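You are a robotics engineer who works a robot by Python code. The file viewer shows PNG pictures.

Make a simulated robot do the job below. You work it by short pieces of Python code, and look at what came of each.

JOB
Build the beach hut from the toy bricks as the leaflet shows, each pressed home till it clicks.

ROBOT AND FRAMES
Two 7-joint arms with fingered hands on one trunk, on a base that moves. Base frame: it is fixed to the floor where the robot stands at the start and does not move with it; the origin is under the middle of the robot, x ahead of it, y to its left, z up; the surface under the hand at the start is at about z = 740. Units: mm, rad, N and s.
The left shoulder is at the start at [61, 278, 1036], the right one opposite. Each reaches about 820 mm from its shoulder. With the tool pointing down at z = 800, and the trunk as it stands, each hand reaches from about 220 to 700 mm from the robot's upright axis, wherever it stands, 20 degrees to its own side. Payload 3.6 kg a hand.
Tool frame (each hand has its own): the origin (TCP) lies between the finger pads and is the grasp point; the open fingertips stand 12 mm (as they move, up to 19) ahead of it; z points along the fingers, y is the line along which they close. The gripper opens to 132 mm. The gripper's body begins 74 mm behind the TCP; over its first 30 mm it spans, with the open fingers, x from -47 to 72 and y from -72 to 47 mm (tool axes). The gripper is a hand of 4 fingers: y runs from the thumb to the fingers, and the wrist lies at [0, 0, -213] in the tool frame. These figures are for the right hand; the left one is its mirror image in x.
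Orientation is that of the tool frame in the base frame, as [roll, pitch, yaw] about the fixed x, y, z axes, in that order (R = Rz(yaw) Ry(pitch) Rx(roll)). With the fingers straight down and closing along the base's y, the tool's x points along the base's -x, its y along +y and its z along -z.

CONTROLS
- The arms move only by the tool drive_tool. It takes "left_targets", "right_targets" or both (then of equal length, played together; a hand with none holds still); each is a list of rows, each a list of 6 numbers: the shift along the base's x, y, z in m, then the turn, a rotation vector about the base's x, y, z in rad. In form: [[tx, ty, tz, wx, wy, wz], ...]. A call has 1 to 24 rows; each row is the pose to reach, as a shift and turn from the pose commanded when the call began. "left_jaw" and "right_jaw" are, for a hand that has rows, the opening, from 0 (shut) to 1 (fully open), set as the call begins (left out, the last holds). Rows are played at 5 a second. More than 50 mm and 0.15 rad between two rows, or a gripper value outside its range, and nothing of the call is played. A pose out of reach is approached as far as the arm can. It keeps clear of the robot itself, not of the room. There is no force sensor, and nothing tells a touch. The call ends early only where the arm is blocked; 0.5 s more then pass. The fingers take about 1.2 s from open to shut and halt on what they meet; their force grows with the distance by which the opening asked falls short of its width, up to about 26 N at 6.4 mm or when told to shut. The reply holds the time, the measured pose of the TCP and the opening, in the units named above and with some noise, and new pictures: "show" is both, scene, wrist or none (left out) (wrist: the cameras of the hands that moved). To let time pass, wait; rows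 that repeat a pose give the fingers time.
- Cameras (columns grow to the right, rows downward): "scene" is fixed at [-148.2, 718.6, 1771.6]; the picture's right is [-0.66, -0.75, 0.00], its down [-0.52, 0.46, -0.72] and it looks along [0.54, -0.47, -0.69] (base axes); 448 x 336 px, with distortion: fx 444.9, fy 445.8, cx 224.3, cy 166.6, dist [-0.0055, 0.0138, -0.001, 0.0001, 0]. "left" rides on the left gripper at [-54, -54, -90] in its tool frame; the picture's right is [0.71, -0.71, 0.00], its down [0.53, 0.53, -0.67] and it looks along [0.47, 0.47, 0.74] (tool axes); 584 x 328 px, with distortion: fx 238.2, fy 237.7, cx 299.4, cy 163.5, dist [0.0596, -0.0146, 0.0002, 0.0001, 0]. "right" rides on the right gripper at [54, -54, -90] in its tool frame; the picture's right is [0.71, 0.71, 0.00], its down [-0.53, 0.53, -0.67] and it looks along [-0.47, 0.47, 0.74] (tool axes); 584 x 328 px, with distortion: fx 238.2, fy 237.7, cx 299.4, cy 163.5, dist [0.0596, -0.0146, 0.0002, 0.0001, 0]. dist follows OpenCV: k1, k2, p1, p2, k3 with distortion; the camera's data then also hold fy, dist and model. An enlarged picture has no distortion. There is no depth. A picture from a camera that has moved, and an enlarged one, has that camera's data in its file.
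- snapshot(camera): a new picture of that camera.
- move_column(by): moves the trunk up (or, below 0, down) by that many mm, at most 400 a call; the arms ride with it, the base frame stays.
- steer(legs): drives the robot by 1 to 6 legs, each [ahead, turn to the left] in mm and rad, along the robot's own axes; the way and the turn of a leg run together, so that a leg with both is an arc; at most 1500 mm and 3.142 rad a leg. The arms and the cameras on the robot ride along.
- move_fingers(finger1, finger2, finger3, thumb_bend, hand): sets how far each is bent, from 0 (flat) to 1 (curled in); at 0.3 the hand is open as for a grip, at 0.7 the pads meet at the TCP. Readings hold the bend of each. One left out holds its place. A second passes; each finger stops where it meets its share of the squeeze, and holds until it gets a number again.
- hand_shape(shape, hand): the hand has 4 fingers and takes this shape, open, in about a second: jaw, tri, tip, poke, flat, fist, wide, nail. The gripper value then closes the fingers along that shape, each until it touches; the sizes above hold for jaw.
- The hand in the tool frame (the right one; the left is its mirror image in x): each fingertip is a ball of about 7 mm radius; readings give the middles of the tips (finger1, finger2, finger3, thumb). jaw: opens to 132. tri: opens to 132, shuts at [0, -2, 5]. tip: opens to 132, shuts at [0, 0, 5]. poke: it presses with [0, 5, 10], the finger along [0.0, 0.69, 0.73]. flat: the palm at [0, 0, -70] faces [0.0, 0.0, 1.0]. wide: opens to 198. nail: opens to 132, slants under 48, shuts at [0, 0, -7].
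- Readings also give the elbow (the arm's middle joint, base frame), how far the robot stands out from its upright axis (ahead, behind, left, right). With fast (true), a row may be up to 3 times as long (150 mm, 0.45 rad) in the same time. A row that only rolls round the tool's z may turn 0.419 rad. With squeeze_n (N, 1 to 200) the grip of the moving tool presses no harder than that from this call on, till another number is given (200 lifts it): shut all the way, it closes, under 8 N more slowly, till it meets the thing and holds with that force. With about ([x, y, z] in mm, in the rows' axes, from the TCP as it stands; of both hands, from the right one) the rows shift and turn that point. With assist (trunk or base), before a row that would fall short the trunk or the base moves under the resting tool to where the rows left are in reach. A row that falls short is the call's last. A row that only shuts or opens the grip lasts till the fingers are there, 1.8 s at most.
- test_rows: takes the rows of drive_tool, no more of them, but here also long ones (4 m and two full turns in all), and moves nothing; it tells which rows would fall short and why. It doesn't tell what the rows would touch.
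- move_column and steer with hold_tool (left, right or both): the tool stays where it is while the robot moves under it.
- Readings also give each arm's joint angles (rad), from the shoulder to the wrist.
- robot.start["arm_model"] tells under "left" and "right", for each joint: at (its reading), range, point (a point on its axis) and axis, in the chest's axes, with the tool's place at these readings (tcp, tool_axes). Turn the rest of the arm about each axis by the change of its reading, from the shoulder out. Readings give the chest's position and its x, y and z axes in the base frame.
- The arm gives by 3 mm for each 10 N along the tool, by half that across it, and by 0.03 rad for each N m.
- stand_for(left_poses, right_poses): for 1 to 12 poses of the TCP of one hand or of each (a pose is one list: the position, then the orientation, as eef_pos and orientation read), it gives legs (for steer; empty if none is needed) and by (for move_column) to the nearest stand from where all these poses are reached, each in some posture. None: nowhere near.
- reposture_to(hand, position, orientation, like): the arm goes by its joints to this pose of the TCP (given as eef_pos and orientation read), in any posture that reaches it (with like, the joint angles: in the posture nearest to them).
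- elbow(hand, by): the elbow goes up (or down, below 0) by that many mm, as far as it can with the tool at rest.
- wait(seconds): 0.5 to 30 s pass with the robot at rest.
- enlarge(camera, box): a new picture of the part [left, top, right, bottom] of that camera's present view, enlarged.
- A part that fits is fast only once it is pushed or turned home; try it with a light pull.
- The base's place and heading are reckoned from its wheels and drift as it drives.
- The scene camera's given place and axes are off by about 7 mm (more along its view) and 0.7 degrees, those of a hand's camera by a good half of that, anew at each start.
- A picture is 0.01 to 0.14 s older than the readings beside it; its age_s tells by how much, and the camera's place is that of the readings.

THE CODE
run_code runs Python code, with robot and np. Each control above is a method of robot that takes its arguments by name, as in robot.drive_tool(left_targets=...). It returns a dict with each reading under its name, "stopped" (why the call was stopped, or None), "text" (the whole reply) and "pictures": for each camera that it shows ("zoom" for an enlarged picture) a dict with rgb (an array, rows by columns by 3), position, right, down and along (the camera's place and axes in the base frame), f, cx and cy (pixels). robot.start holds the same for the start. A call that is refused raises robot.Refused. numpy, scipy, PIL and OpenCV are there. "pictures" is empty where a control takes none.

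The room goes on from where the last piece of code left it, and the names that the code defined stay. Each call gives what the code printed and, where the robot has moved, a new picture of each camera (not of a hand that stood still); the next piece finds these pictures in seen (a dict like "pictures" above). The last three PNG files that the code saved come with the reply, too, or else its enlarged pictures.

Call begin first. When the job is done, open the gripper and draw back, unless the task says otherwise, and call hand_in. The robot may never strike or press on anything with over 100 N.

Request:
begin()

```text
The code runs in /workdir/runs/start0.
time_s: 0.0
left_eef_pos: [324.3, 264.0, 977.0]
left_orientation: [3.141, 0.0, 3.141]
left_width: 132.1
left_shape: jaw
left_bend: [0.3, 0.3, 0.3, 0.3]
left_fingertips: [[-72.7, 0.0, 5.6], [0.2, 73.3, 4.6], [73.1, 0.4, 5.0], [-0.8, -72.7, 4.6]]
left_joint angles: [1.365, 1.274, -0.581, 2.271, -1.115, 1.941, -0.164]
left_elbow: [254.3, 517.0, 1076.2]
right_eef_pos: [349.7, -58.8, 1000.3]
right_orientation: [3.141, -0.002, -3.14]
right_width: 131.8
right_shape: jaw
right_bend: [0.3, 0.3, 0.3, 0.3]
right_fingertips: [[72.3, -0.4, 4.9], [0.4, 72.3, 5.0], [-71.7, -1.0, 4.0], [-0.1, -72.4, 5.4]]
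right_joint angles: [1.744, 0.611, -0.857, 1.892, 1.878, -1.936, 0.164]
right_elbow: [365.1, -326.0, 1104.3]
trunk travel left (down, up): [-300.0, 376.0]
robot x, y, heading: [1.2, 0.7, -0.0]
stands out: [432.0, 250.0, 591.0, 388.0]
chest position: [21.4, 0.9, 1023.3]
chest axes: [[0.9954, 0.0, -0.0963], [0.0, 1.0, 0.0], [0.0963, 0.0, 0.9954]]
at 0 s; pictures: scene, right, left
```

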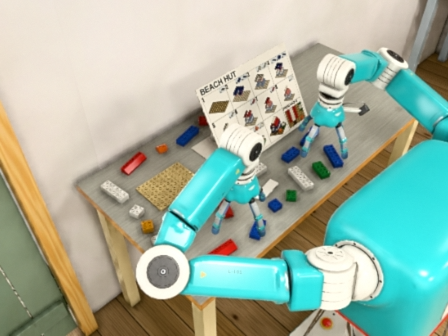

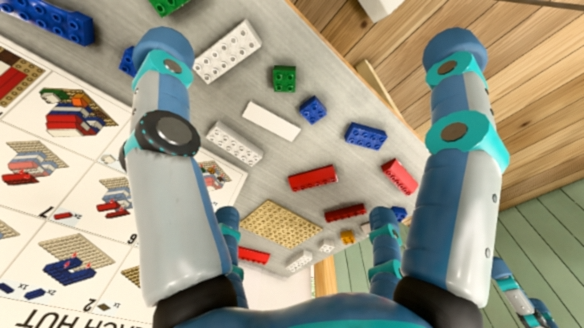

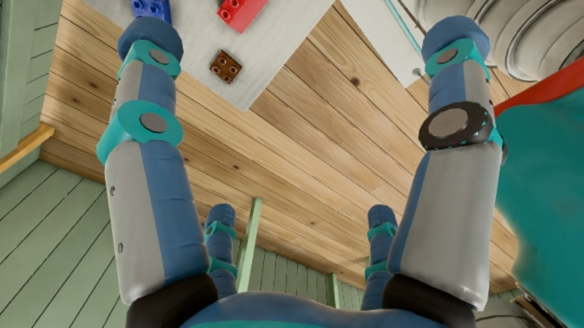

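```python
import json
print({k:v for k,v in robot.start.items() if k not in('pictures','text')})
from PIL import Image
def save(p,name,scale=1):
    im=Image.fromarray(np.asarray(p['rgb']).astype('uint8'))
    if scale!=1: im=im.resize((int(im.width*scale),int(im.height*scale)),Image.LANCZOS)
    im.save(name)
r=robot.enlarge(camera='scene',box=[190,40,320,150]); save(r['pictures']['zoom'],'a.png')
print(r['text']); print({k:v for k,v in r['pictures']['zoom'].items() if k!='rgb'}, r['pictures']['zoom']['rgb'].shape)
r=robot.enlarge(camera='scene',box=[70,100,240,280]); save(r['pictures']['zoom'],'b.png')
r=robot.enlarge(camera='scene',box=[220,100,400,260]); save(r['pictures']['zoom'],'c.png')
```

```text
{'stopped': None, 'time_s': 0.0, 'left_eef_pos': [324.3, 264.0, 977.0], 'left_orientation': [3.141, 0.0, 3.141], 'left_width': 132.1, 'left_shape': 'jaw', 'left_bend': [0.3, 0.3, 0.3, 0.3], 'left_fingertips': [[-72.7, 0.0, 5.6], [0.2, 73.3, 4.6], [73.1, 0.4, 5.0], [-0.8, -72.7, 4.6]], 'left_joint angles': [1.365, 1.274, -0.581, 2.271, -1.115, 1.941, -0.164], 'left_elbow': [254.3, 517.0, 1076.2], 'right_eef_pos': [349.7, -58.8, 1000.3], 'right_orientation': [3.141, -0.002, -3.14], 'right_width': 131.8, 'right_shape': 'jaw', 'right_bend': [0.3, 0.3, 0.3, 0.3], 'right_fingertips': [[72.3, -0.4, 4.9], [0.4, 72.3, 5.0], [-71.7, -1.0, 4.0], [-0.1, -72.4, 5.4]], 'right_joint angles': [1.744, 0.611, -0.857, 1.892, 1.878, -1.936, 0.164], 'right_elbow': [365.1, -326.0, 1104.3], 'trunk travel left (down, up)': [-300.0, 376.0], 'robot x, y, heading': [1.2, 0.7, -0.0], 'stands out': [432.0, 250.0, 591.0, 388.0], 'chest position': [21.4, 0.9, 1023.3], 'chest axes': [[0.9954, 0.0, -0.0963], [0.0, 1.0, 0.0], [0.0963, 0.0, 0.9954]], 'arm_model': {'left': {'at': [1.36432, 1.27392, -0.58032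, 2.27067, -1.11527, 1.94028, -0.16354], 'range': [[-1.15192, 2.96706], [-0.40143, 2.56563], [-2.56563, 2.56563], [0.03491, 2.51327], [-2.86234, 2.86234], [-2.00713, 2.00713], [-3.00197, 3.00197]], 'point': [[18.9, 214.5, 1.4], [38.6, 277.9, 16.7], [90.0, 355.0, 29.3], [228.1, 520.2, 76.4], [262.6, 444.2, 125.2], [285.3, 264.0, 198.4], [290.6, 264.0, 143.7]], 'axis': [[0.0003, -0.9553, -0.2956], [0.2042, -0.2893, 0.9352], [-0.5499, -0.8242, -0.1349], [0.5653, -0.2484, -0.7866], [-0.1161, 0.9201, -0.374], [0.9821, 0.1626, 0.0951], [-0.0964, 0.0, 0.9953]], 'slides': [False, False, False, False, False, False, False], 'tcp': [305.9, 264.0, -13.5], 'tool_axes': [[-0.9953, 0.0003, -0.0964], [0.0003, 1.0, 0.0], [0.0964, 0.0, -0.9953]]}, 'right': {'at': [1.74271, 0.61017, -0.85678, 1.89194, 1.87832, -1.93627, 0.16493], 'range': [[-1.15192, 2.96706], [-0.40143, 2.56563], [-2.56563, 2.56563], [0.03491, 2.51327], [-2.86234, 2.86234], [-2.00713, 2.00713], [-3.00197, 3.00197]], 'point': [[18.9, -214.6, 1.4], [38.7, -275.7, 23.9], [126.5, -298.5, 47.0], [334.7, -325.7, 113.8], [344.5, -239.3, 156.1], [307.8, -58.9, 222.9], [313.1, -58.9, 168.1]], 'axis': [[-0.0003, -0.9554, 0.2955], [0.172, -0.2911, -0.9411], [0.938, -0.2434, 0.2467], [-0.327, -0.3858, 0.8627], [-0.1872, 0.9212, 0.341], [0.9818, 0.1644, 0.0949], [0.0962, 0.0001, -0.9954]], 'slides': [False, False, False, False, False, False, False], 'tcp': [328.3, -58.9, 11.0], 'tool_axes': [[-0.9954, -0.0003, -0.0962], [-0.0003, 1.0, 0.0001], [0.0962, 0.0001, -0.9954]]}}}
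3.03 times; it has an f, cx and cy of its own
{'position': array([-148.2,  718.6, 1771.6]), 'right': array([-0.6574, -0.7536,  0.    ]), 'down': array([-0.5217,  0.4551, -0.7216]), 'along': array([ 0.5438, -0.4744, -0.6923]), 'f': 1348.7, 'cx': 130.9, 'cy': 382.8, 'age_s': 0.08} (333, 448, 3)
at 0 s; pictures: a.png, b.png, c.png
```

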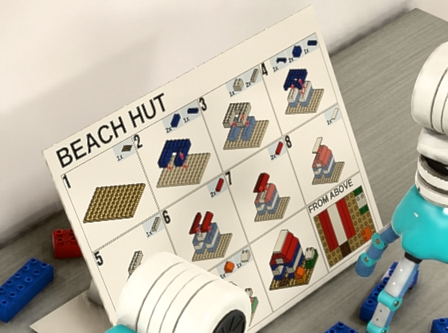

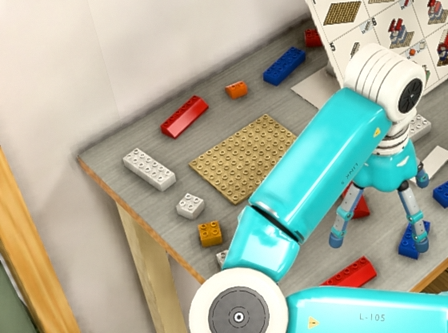

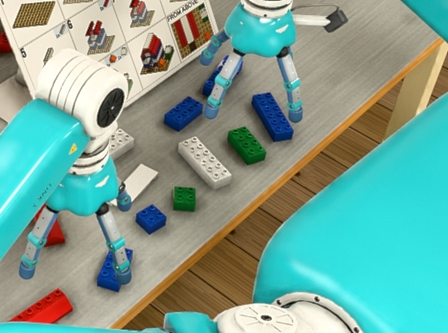

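```python
import cv2
from scipy.spatial.transform import Rotation as Rot
np.set_printoptions(precision=2,suppress=True)
S=robot.start['pictures']
print({k:v for k,v in S['right'].items() if k!='rgb'})
print({k:v for k,v in S['scene'].items() if k!='rgb'})
def KD(p):
    K=np.array([[p['f'],0,p['cx']],[0,p.get('fy',p['f']),p['cy']],[0,0,1.]])
    D=np.array(p.get('dist',[0,0,0,0,0]),float)
    return K,D
def ray(p,u,v):
    K,D=KD(p)
    x,y=cv2.undistortPoints(np.array([[[u,v]]],float),K,D)[0,0]
    d=x*np.array(p['right'])+y*np.array(p['down'])+np.array(p['along'])
    return np.array(p['position'],float),d/np.linalg.norm(d)
def onz(p,u,v,z):
    o,d=ray(p,u,v); return o+d*(z-o[2])/d[2]
def proj(p,X):
    K,D=KD(p); X=np.atleast_2d(np.array(X,float))
    R=np.array([p['right'],p['down'],p['along']])
    Xc=(X-np.array(p['position']))@R.T
    uv,_=cv2.projectPoints(Xc,np.zeros(3),np.zeros(3),K,D)
    return uv[:,0,:]
def tri(obs):
    A=np.zeros((3,3));b=np.zeros(3)
    for p,u,v in obs:
        o,d=ray(p,u,v);M=np.eye(3)-np.outer(d,d);A+=M;b+=M@o
    return np.linalg.solve(A,b)
for n,uv in dict(tl=(78,185),tr=(319,41),nr=(418,118),nl=(190,297),lb1=(218,147),lb2=(307,117),plate=(165,187),leaf=(205,150)).items():
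    print(n,onz(S['scene'],*uv,740))
```

```text
{'position': array([ 296.4, -112.1, 1090.5]), 'right': array([-0.71,  0.71,  0.  ]), 'down': array([0.53, 0.53, 0.67]), 'along': array([ 0.47,  0.47, -0.74]), 'f': 238.2, 'cx': 299.4, 'cy': 163.5, 'fy': 237.7, 'dist': array([ 0.06, -0.01,  0.  ,  0.  ,  0.  ]), 'model': 'radial', 'age_s': 0.033}
{'position': array([-148.2,  718.6, 1771.6]), 'right': array([-0.66, -0.75,  0.  ]), 'down': array([-0.52,  0.46, -0.72]), 'along': array([ 0.54, -0.47, -0.69]), 'f': 444.9, 'cx': 224.3, 'cy': 166.6, 'fy': 445.8, 'dist': array([-0.01,  0.01, -0.  ,  0.  ,  0.  ]), 'model': 'radial', 'age_s': 0.08}
tl [906.73 422.07 740.  ]
tr [1013.49 -890.5   740.  ]
nr [ 380.09 -713.6   740.  ]
nl [356.09 395.6  740.  ]
lb1 [751.38 -36.83 740.  ]
lb2 [ 660.2  -402.39  740.  ]
plate [715.88 216.43 740.  ]
leaf [769.16   7.56 740.  ]
at 0 s; pictures: none, as the robot has not moved
```

```python
R0=np.diag([-1.,1,-1])
cur=dict(robot.start)
def upd(r):
    global cur
    for k,v in r.items():
        if k!='pictures': cur[k]=v
    if r.get('stopped'): print('STOPPED:',r['stopped'])
    return r
def Rz(d): return Rot.from_euler('z',d,degrees=True).as_matrix()
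def Ry(d): return Rot.from_euler('y',d,degrees=True).as_matrix()
def Rx(d): return Rot.from_euler('x',d,degrees=True).as_matrix()
def pose(h): return np.array(cur[h+'_eef_pos'],float),Rot.from_euler('xyz',cur[h+'_orientation']).as_matrix()
CMD={h:(pose(h)[0],R0.copy()) for h in('left','right')}
def rows_to(h,p,R,step=40,astep=0.12,frm=None):
    p0,Rr=frm or CMD[h]
    dp=np.array(p,float)-p0; w=Rot.from_matrix(R@Rr.T).as_rotvec()
    n=max(1,int(np.ceil(max(np.linalg.norm(dp)/step,np.linalg.norm(w)/astep))))
    return [list(np.r_[dp*i/n/1000,w*i/n]) for i in range(1,n+1)]
def go(h,p=None,R=None,step=40,astep=0.12,jaw=None,hold=0,verbose=True,**kw):
    if p is None:p=CMD[h][0]
    if R is None:R=CMD[h][1]
    p=np.array(p,float)
    while True:
        rows=rows_to(h,p,R,step,astep)
        last=len(rows)+hold<=24
        if last: rows=rows+[rows[-1]]*hold
        else: rows=rows[:min(24,max(1,len(rows)-1))]
        a={h+'_targets':rows}
        if jaw is not None:a[h+'_jaw']=jaw
        r=upd(robot.drive_tool(**a,**kw))
        l=np.array(rows[-1])
        CMD[h]=(CMD[h][0]+l[:3]*1000,Rot.from_rotvec(l[3:]).as_matrix()@CMD[h][1])
        if r.get('stopped'):
            print(r['text']); CMD[h]=pose(h); break
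        if last:break
    pm,Rm=pose(h)
    if verbose: print(h,'at',pm,'err',pm-p,'rot err deg',np.degrees(Rot.from_matrix(Rm@R.T).as_rotvec()),'w',cur[h+'_width'],'t',cur['time_s'])
    return r
def test(h,p,R):
    rows=rows_to(h,p,R,step=100,astep=0.3)
    r=robot.test_rows(**{h+'_targets':rows}); print(r['text']); return r
CAM={'right':np.array([54,-54,-90.]),'left':np.array([-54,-54,-90.])}
def lookR(h,az,el):
    # tool rotation so that camera looks at azimuth az, el degrees below horizon
    base=45 if h=='right' else 135
    return Rz(az)@Ry(-(48-el))@Rz(-base)@R0
def campose(h,c,az,el):
    R=lookR(h,az,el); return np.array(c,float)-R@CAM[h],R
p,R=campose('right',[430,-160,1040],-12,28); print(p,R)
test('right',p,R)
```

```text
[ 530.3  -181.32  981.55] [[-0.5   0.8   0.33]
 [ 0.83  0.55 -0.07]
 [-0.24  0.24 -0.94]]
every row is in reach
right fingertips at the last pose, as now bent (base frame): [[495.0, -122.0, 961.0], [588.0, -142.0, 996.0], [567.0, -241.0, 996.0], [473.0, -222.0, 960.0]]
at 0 s; pictures: scene
```

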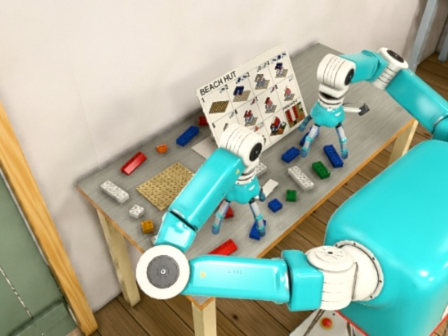

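```python
p,R=campose('right',[400,-160,1040],-12,28)
go('right',p,R)
upd(robot.hand_shape(shape='wide',hand='right'))
```

```text
right at [ 500.8 -184.3  980.7] err [ 0.5  -2.98 -0.85] rot err deg [ 0.1   0.08 -0.1 ] w 131.8 t 2.3
at 3 s; pictures: scene, right
```

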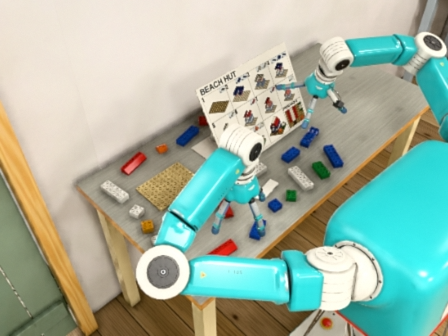

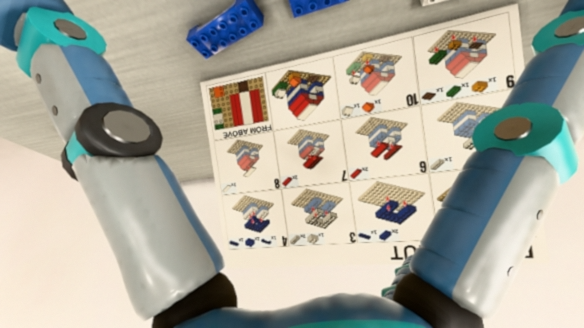

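```python
def zoom(cam,box):
    return robot.enlarge(camera=cam,box=list(map(int,box)))['pictures']['zoom']
def savez(z,name,rot=True,scale=1.6):
    im=Image.fromarray(z['rgb'].astype('uint8'))
    if rot: im=im.rotate(180)
    im=im.resize((int(im.width*scale),int(im.height*scale)),Image.LANCZOS); im.save(name)
z=zoom('right',[195,55,345,140]);savez(z,'a.png');print(z['rgb'].shape)
z=zoom('right',[335,15,525,115]);savez(z,'b.png')
z=zoom('right',[290,160,450,250]);savez(z,'c.png')
print(cur['right_eef_pos'])
```

```text
(327, 584, 3)
[500.5, -183.9, 981.2]
at 3 s; pictures: a.png, b.png, c.png
```

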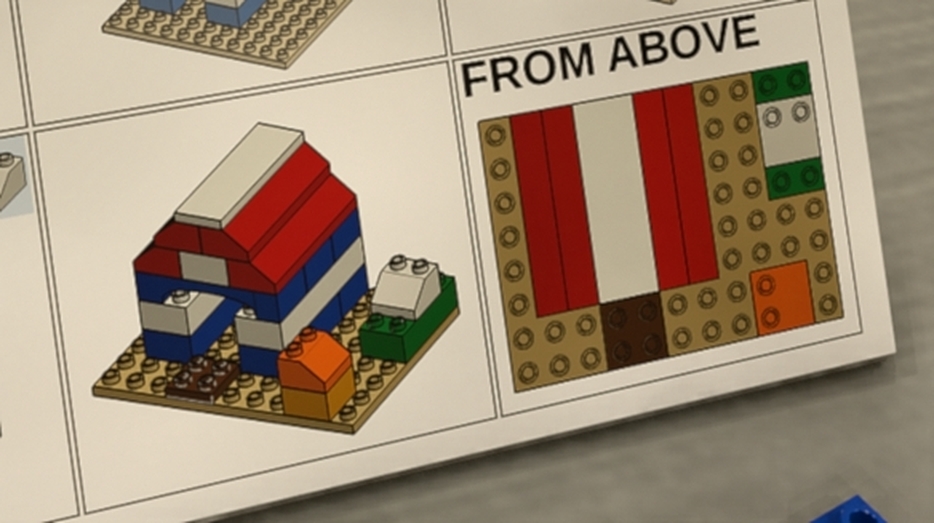

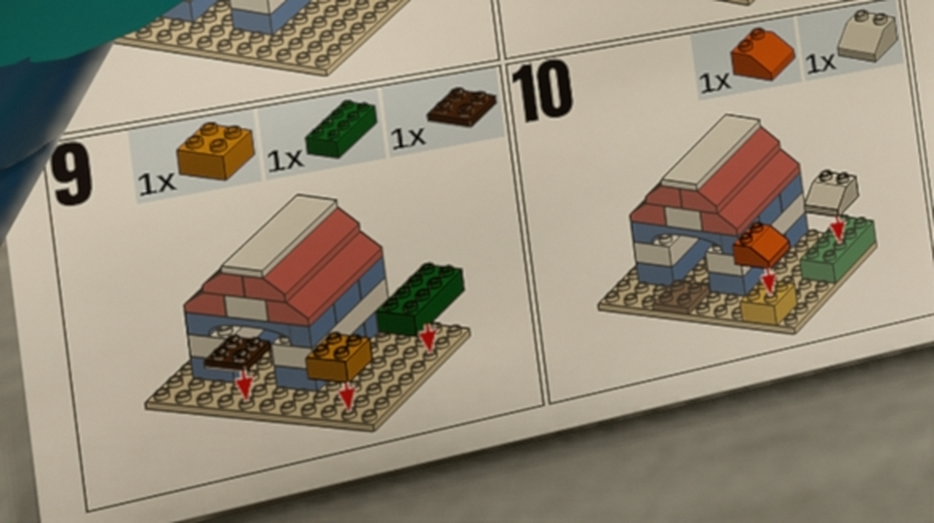

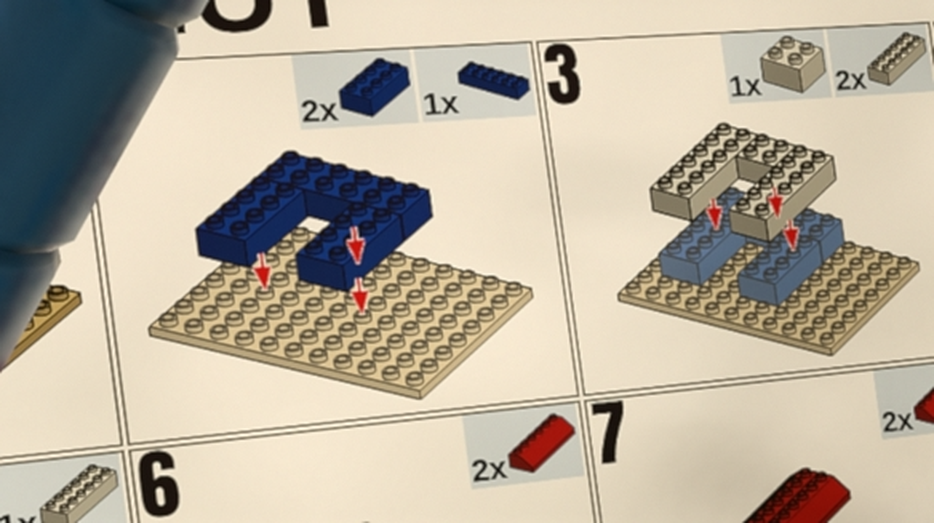

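```python
def zc(cam,u,v,w=98,name='a.png',rot=True,scale=1.8):
    h=w*328/584
    z=zoom(cam,[u-w/2,v-h/2,u+w/2,v+h/2]); savez(z,name,rot,scale); return z
zc('right',392,210,130,'a.png');zc('right',320,215,120,'b.png');zc('right',255,218,120,'c.png')
```

```text
at 3 s; pictures: a.png, b.png, c.png
```

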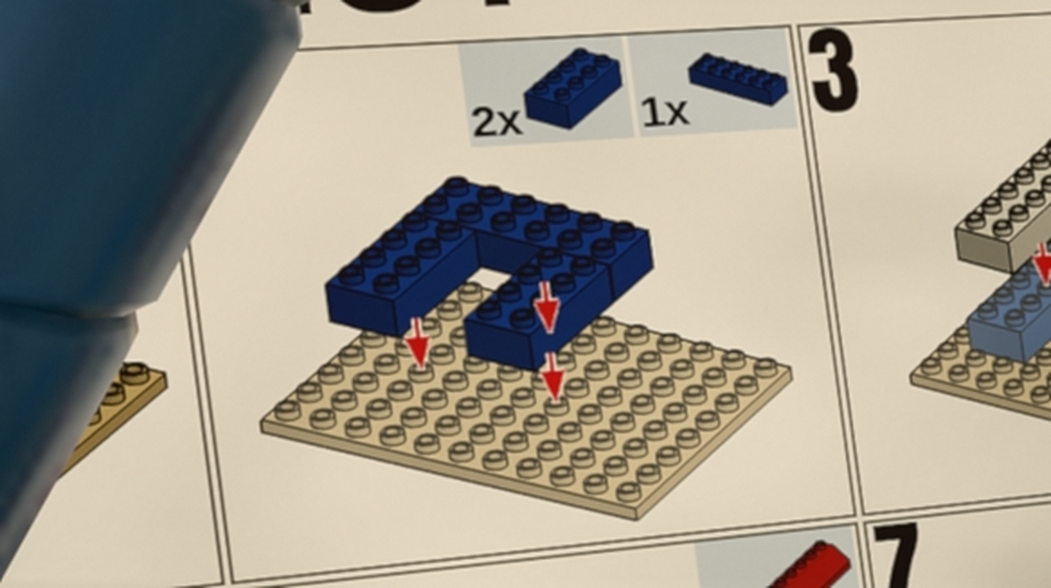

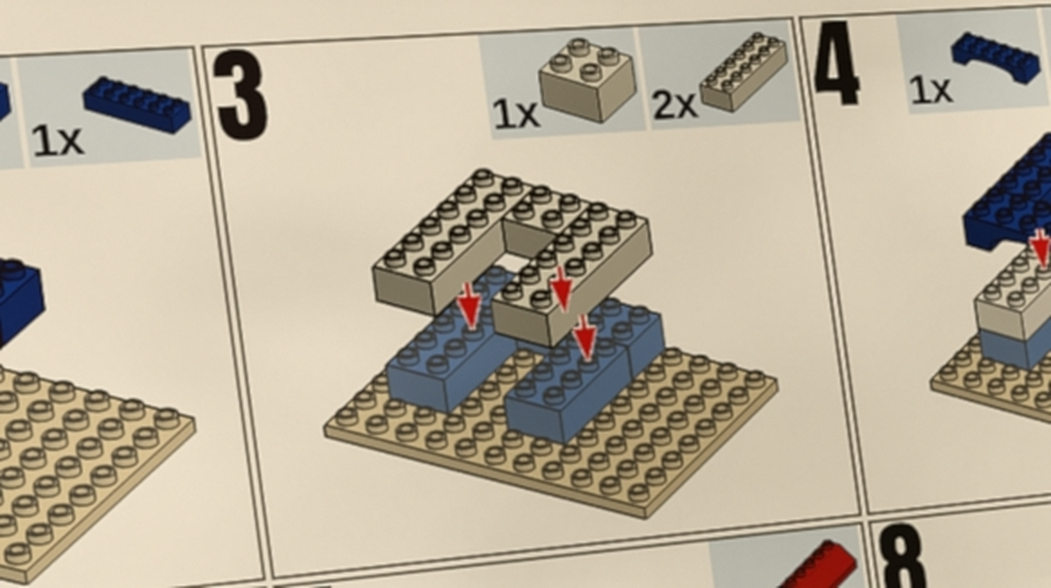

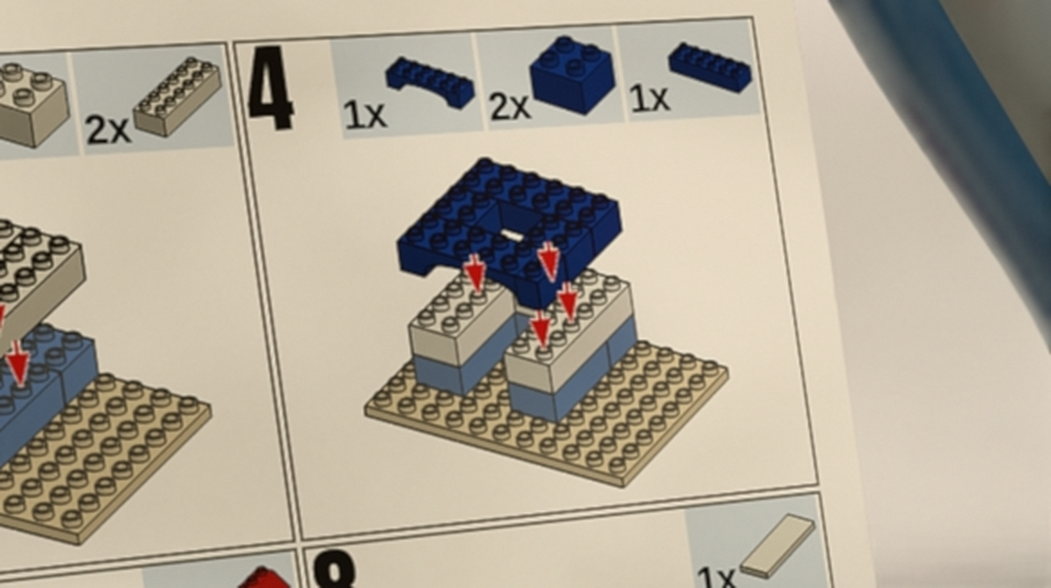

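```python
zc('right',385,143,130,'a.png');zc('right',312,155,125,'b.png');zc('right',248,163,120,'c.png')
```

```text
at 3 s; pictures: a.png, b.png, c.png
```

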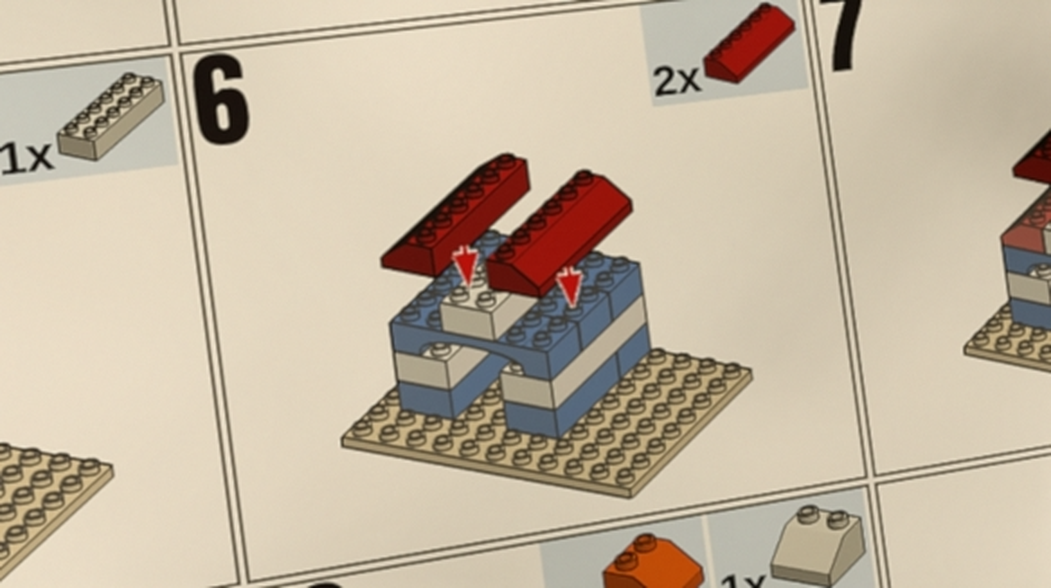

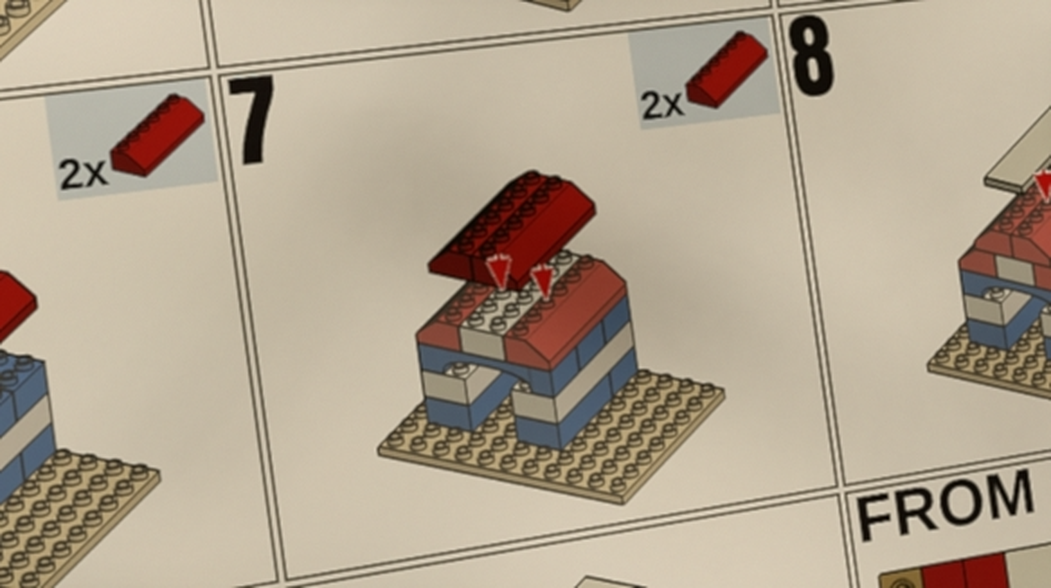

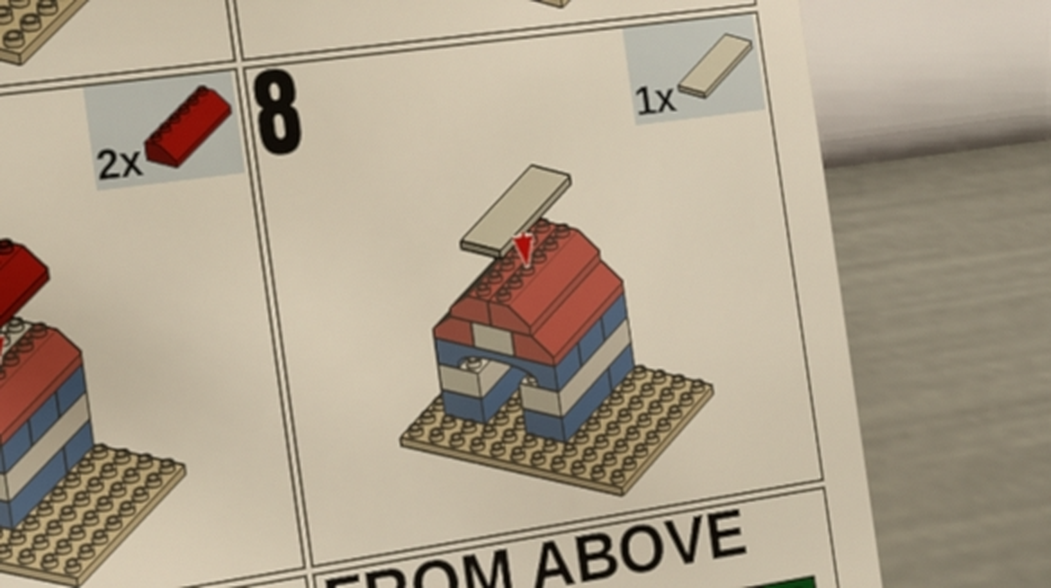

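```python
zc('right',237,105,110,'c.png')
p,R=campose('right',[420,-90,1020],-2,30)
go('right',p,R)
```

```text
right at [519.5 -93.4 958.8] err [-0.88  0.11  0.8 ] rot err deg [0.   0.02 0.1 ] w 195.8 t 5.0
at 5 s; pictures: scene, right, c.png
```

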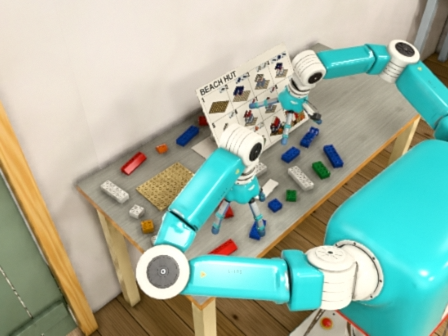

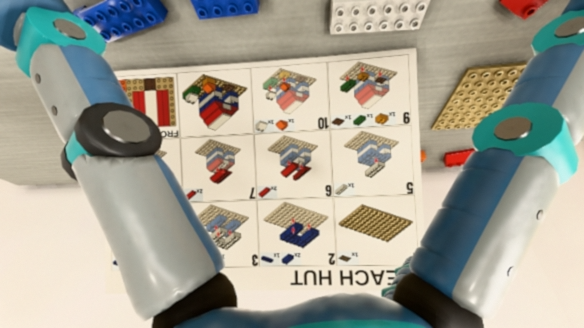

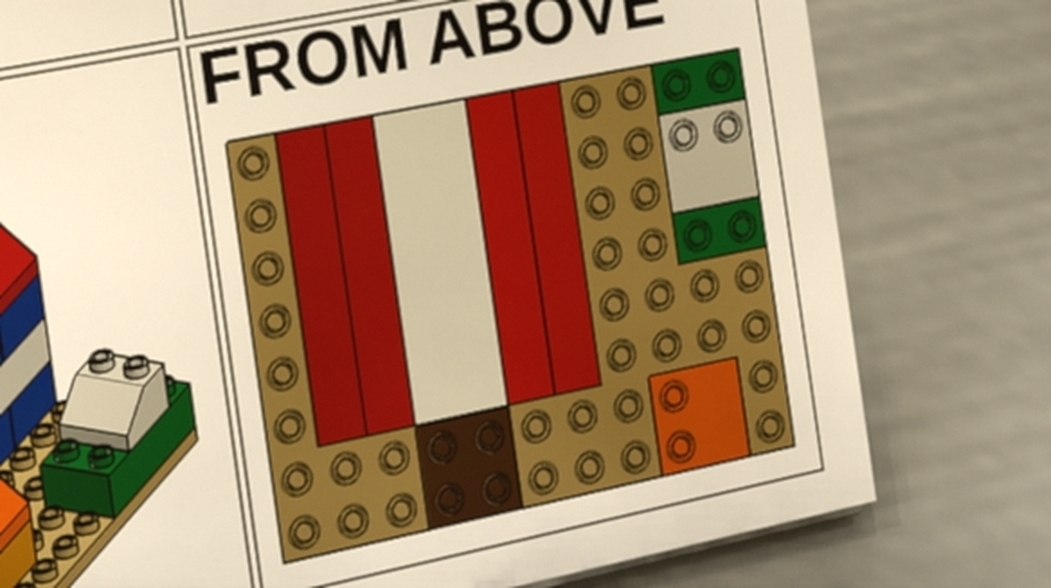

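```python
zc('right',375,232,130,'a.png');zc('right',372,162,125,'b.png');zc('right',370,92,130,'c.png')
```

```text
at 5 s; pictures: a.png, b.png, c.png
```

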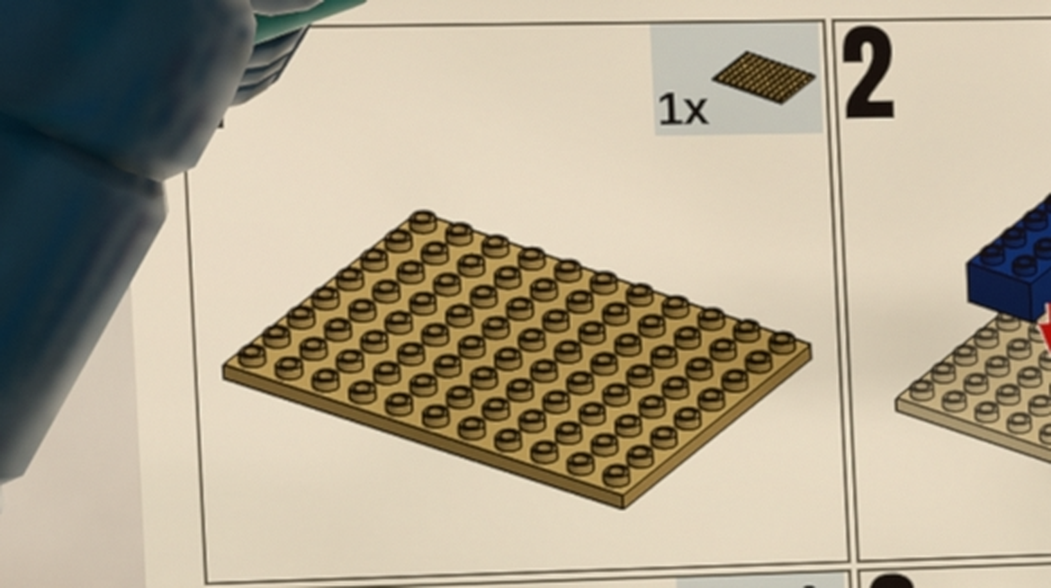

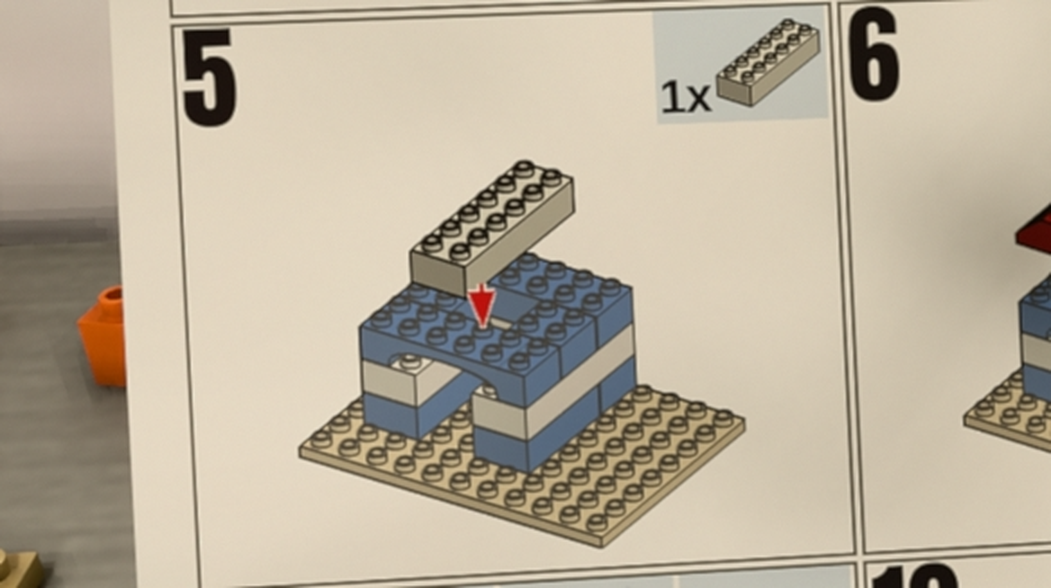

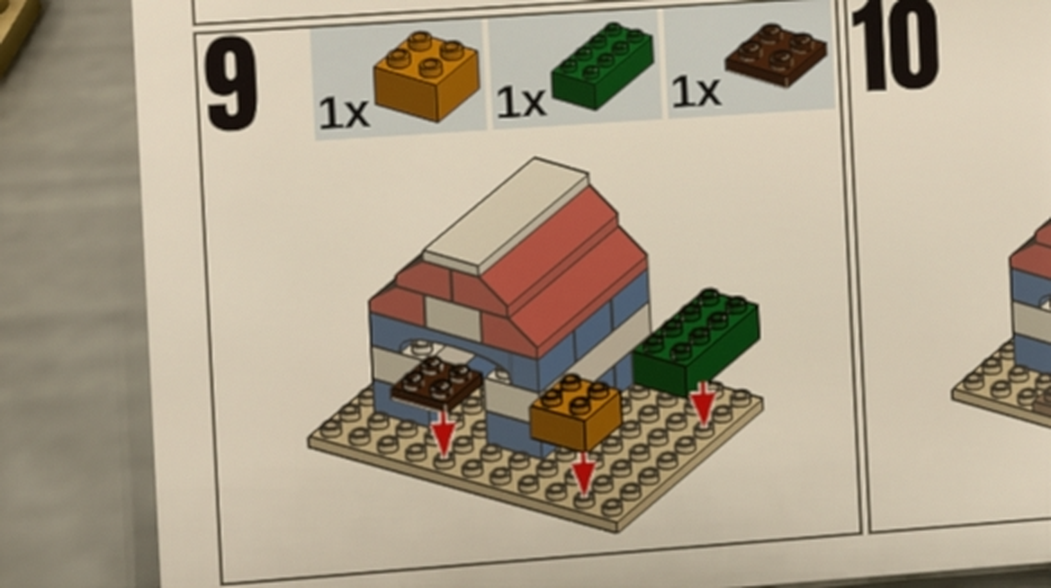

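```python
def snap(cam): return robot.snapshot(camera=cam)['pictures'][cam]
views={}
p,R=campose('right',[440,-260,1080],-10,70); print(p)
go('right',p,R); views['r1']=snap('right'); savez(views['r1'],'a.png',scale=2)
p,R=campose('right',[440,-40,1080],10,70); print(p)
go('right',p,R); views['r2']=snap('right'); savez(views['r2'],'b.png',scale=2)
```

```text
[ 476.53 -266.44  967.95]
right at [ 476.6 -268.7  968.9] err [ 0.07 -2.26  0.95] rot err deg [0.29 0.28 0.26] w 195.9 t 6.7
[476.53 -33.56 967.95]
right at [477.5 -34.8 971.8] err [ 0.97 -1.24  3.85] rot err deg [-0.3   0.   -0.16] w 195.9 t 8.3
at 8 s; pictures: scene, right, a.png, b.png
```

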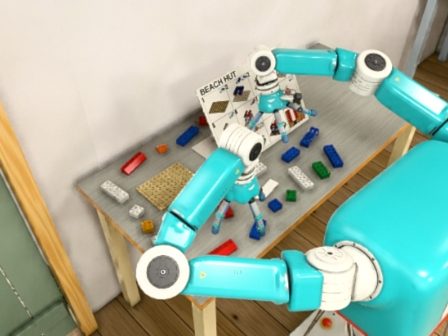

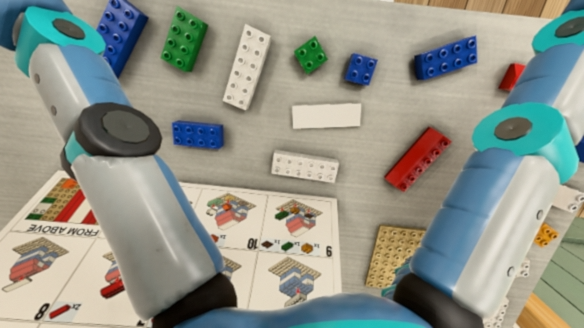

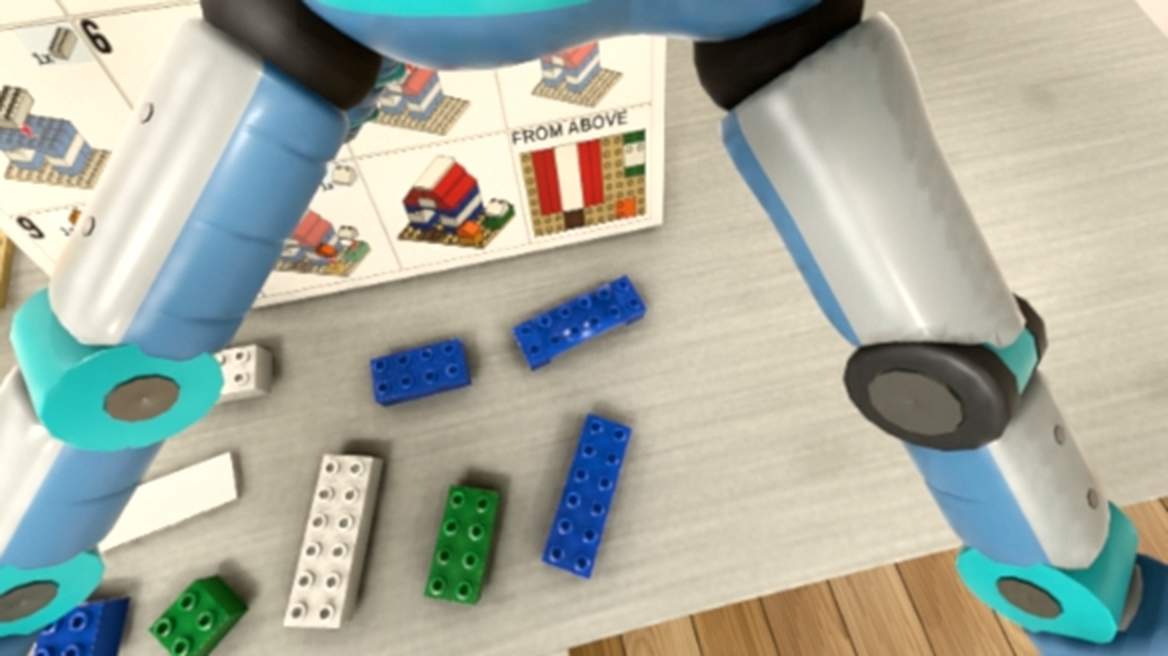

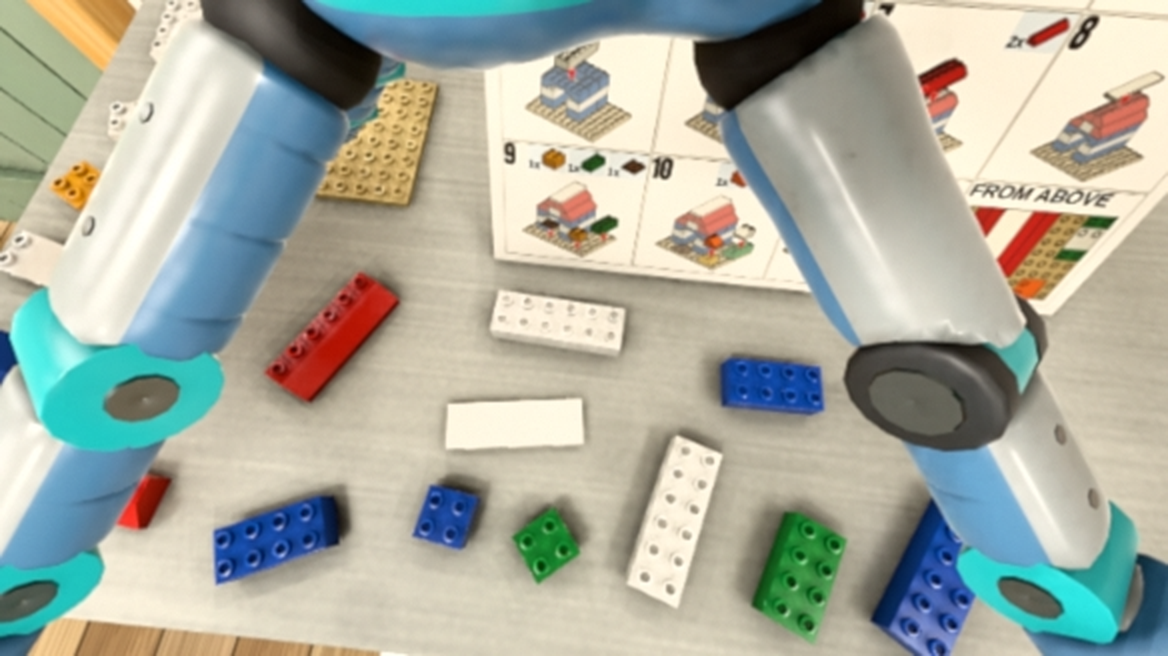

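```python
p,R=campose('right',[380,-260,1100],10,70)
go('right',p,R,hold=3)
upd(robot.hand_shape(shape='wide',hand='left'))
p,R=campose('left',[450,260,1100],30,70); print(p)
test('left',p,R)
```

```text
right at [ 416.9 -253.   989.8] err [0.37 0.56 1.85] rot err deg [-0.25 -0.03 -0.18] w 195.9 t 10.3
[482.12 278.55 987.95]
every row is in reach
left fingertips at the last pose, as now bent (base frame): [[465.0, 185.0, 1031.0], [581.0, 252.0, 977.0], [509.0, 377.0, 977.0], [392.0, 312.0, 1035.0]]
at 11 s; pictures: scene, right, left
```

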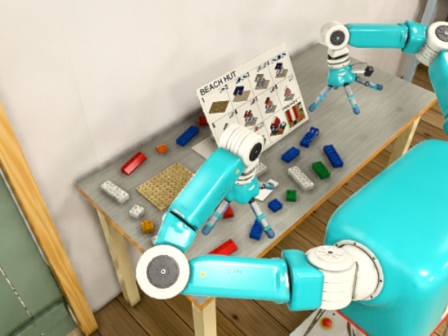

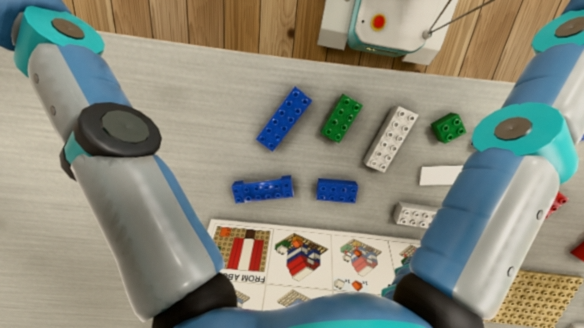

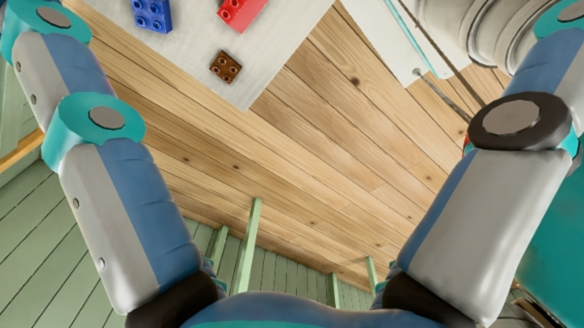

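```python
views['r3']=snap('right')
p,R=campose('left',[420,290,1100],20,75)
go('left',p,R,hold=3); views['l1']=snap('left'); savez(views['l1'],'a.png',scale=2)
p,R=campose('left',[560,260,1100],10,65)
go('left',p,R,hold=3); views['l2']=snap('left'); savez(views['l2'],'b.png',scale=2)
p,R=campose('left',[620,210,1100],-10,52)
test('left',p,R)
```

```text
left at [445.9 300.  986.7] err [0.35 0.7  1.56] rot err deg [0.14 0.22 0.2 ] w 197.4 t 16.2
left at [501.4 287.9 988.4] err [-104.61   19.79   -3.2 ] rot err deg [-1.65  6.43  6.73] w 197.4 t 17.2
left hand would fall short: row 1, 2 (row 1: joint 6, 7 at its end (1 is at the shoulder); short by 52.0 mm and 0.192 rad; another posture of the arm reaches the last pose; with assist the robot looks for a place from which the rows are in reach)
left fingertips at the last pose, as now bent (base frame): [[511.0, 151.0, 1034.0], [652.0, 141.0, 1008.0], [661.0, 285.0, 1004.0], [519.0, 296.0, 1032.0]]
at 17 s; pictures: scene, left, a.png, b.png
```

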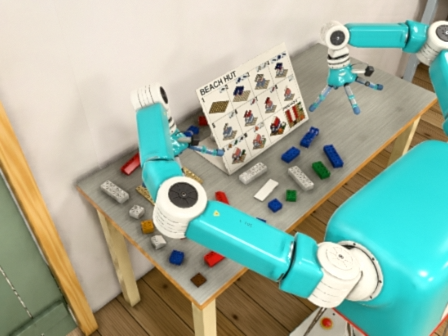

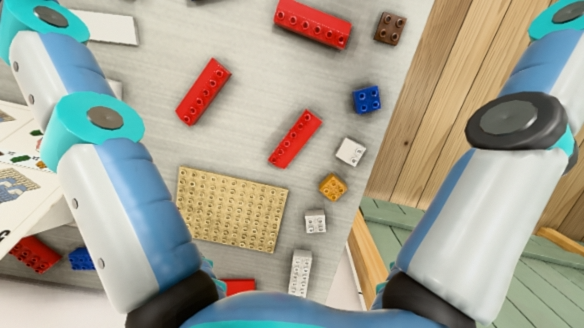

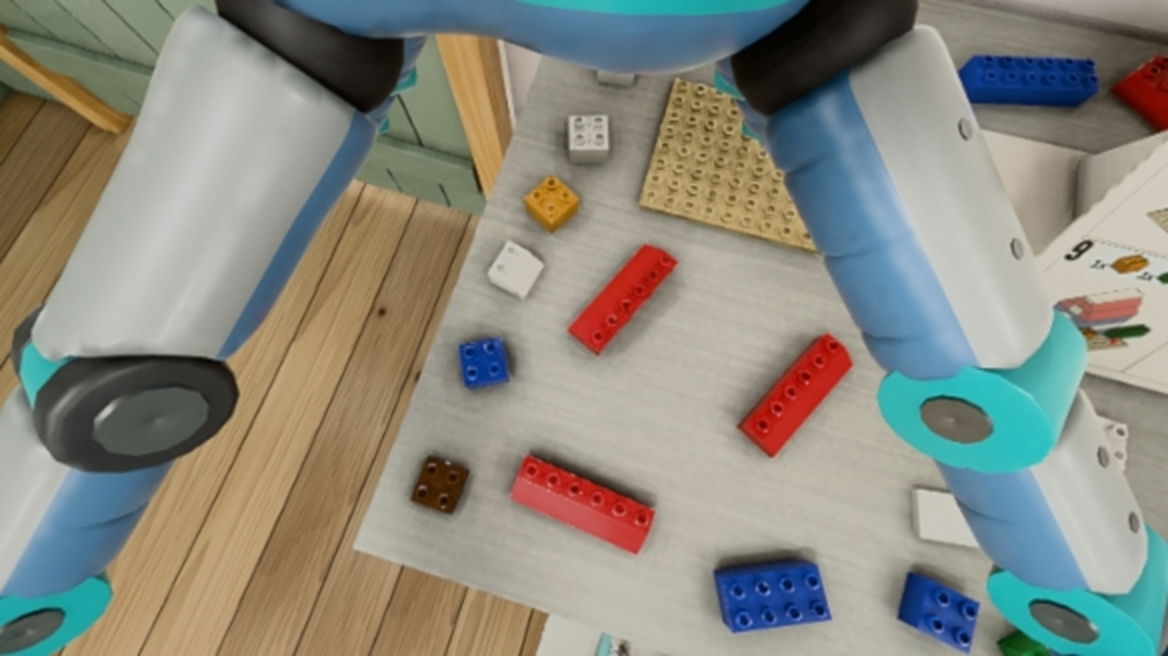

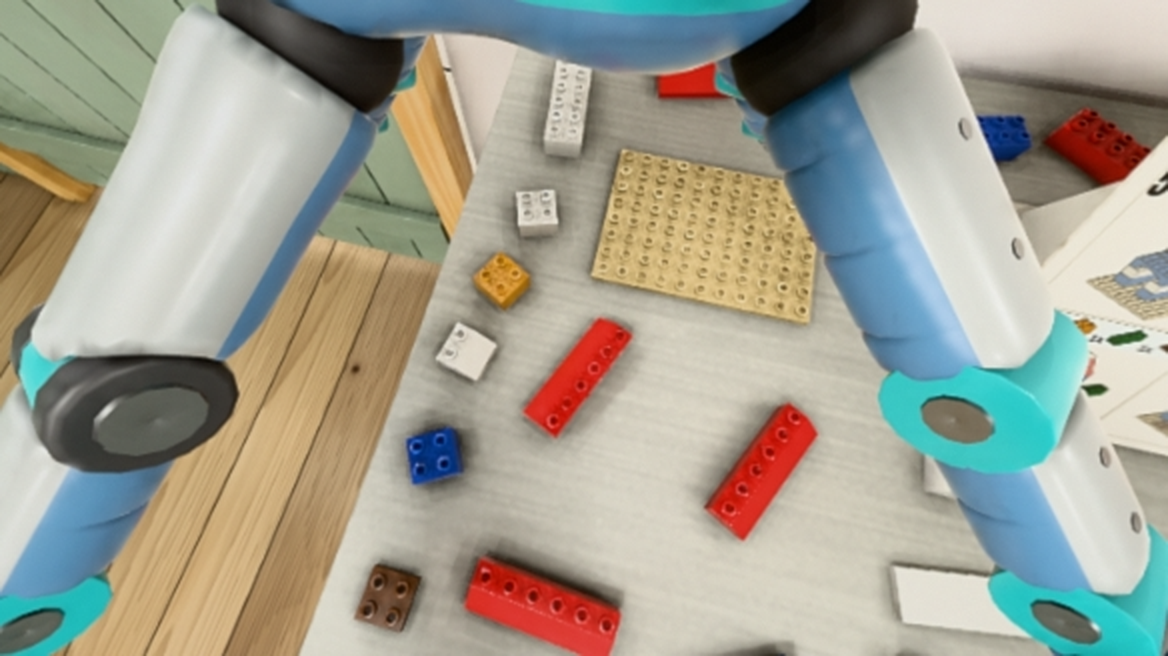

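```python
import os
print(os.cpu_count())
print(cur['text'])
CMD['left']=pose('left')
def ortho(p,x0,x1,y0,y1,z,s=1.0):
    xs=np.arange(x1,x0,-1/s); ys=np.arange(y1,y0,-1/s)
    X,Y=np.meshgrid(xs,ys,indexing='ij')
    P=np.stack([X.ravel(),Y.ravel(),np.full(X.size,z)],1)
    R=np.array([p['right'],p['down'],p['along']]); Xc=(P-p['position'])@R.T
    K,D=KD(p); x=Xc[:,0]/Xc[:,2]; y=Xc[:,1]/Xc[:,2]; r2=x*x+y*y
    k=1+D[0]*r2+D[1]*r2*r2
    u=K[0,0]*x*k+K[0,2]; v=K[1,1]*y*k+K[1,2]
    bad=(Xc[:,2]<10)|(r2>2.5); u[bad]=-5
    return cv2.remap(p['rgb'].astype('uint8'),u.reshape(X.shape).astype('f4'),v.reshape(X.shape).astype('f4'),cv2.INTER_CUBIC)
def grid(im,x0,x1,y0,y1,s,st=100):
    im=im.copy()
    for x in range(int(np.ceil(x0/st))*st,int(x1),st):
        r=int((x1-x)*s); cv2.line(im,(0,r),(im.shape[1],r),(0,0,0),1); cv2.putText(im,str(x),(2,r-2),0,0.4,(255,0,255),1)
    for y in range(int(np.ceil(y0/st))*st,int(y1),st):
        c=int((y1-y)*s); cv2.line(im,(c,0),(c,im.shape[0]),(0,0,0),1); cv2.putText(im,str(y),(c+2,12),0,0.4,(255,0,255),1)
    return im
B=(300,950,-450,480)
for n,k in (('a','l1'),('b','r2'),('c','r1')):
    Image.fromarray(grid(ortho(views[k],*B,755),*B,1)).save(n+'.png')
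```

```text
2
time_s: 17.2
left_eef_pos: [501.4, 287.9, 988.4]
left_orientation: [-2.843, 0.289, 1.121]
left_width: 197.4
left_shape: wide
left_bend: [0.0, 0.0, 0.0, 0.04]
left_fingertips: [[-102.1, 0.3, -15.4], [-0.2, 102.4, -15.7], [101.3, -0.1, -15.6], [0.6, -103.7, -17.7]]
left_joint angles: [1.782, 0.997, -1.337, 1.119, -1.021, 2.016, -3.011]
left_elbow: [322.9, 427.4, 1127.4]
left hand out of reach, approached as far as the arm can: row 2 (row 2: joint 6, 7 at its end (1 is at the shoulder); short by 9.0 mm and 0.017 rad)
right_eef_pos: [416.6, -253.3, 989.9]
right_orientation: [-2.86, -0.265, 2.489]
right_width: 195.9
right_shape: wide
right_bend: [0.0, 0.0, 0.0, 0.04]
right_fingertips: [[104.0, 0.2, -18.1], [0.0, 103.7, -18.2], [-104.0, -0.3, -17.7], [0.1, -104.6, -17.9]]
right_joint angles: [1.941, 1.112, -1.494, 1.618, 2.234, -1.89, -0.012]
right_elbow: [295.0, -445.4, 1168.3]
left joints allow a turn about the tool's z of: [0.0, -6.283]
trunk travel left (down, up): [-300.0, 376.0]
robot x, y, heading: [1.2, 0.7, -0.0]
stands out: [642.0, 252.0, 496.0, 519.0]
chest position: [21.4, 1.1, 1021.6]
chest axes: [[0.9952, -0.0001, -0.0975], [0.0001, 1.0, 0.0001], [0.0975, -0.0001, 0.9952]]
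at 17 s; pictures: a.png, b.png, c.png
```

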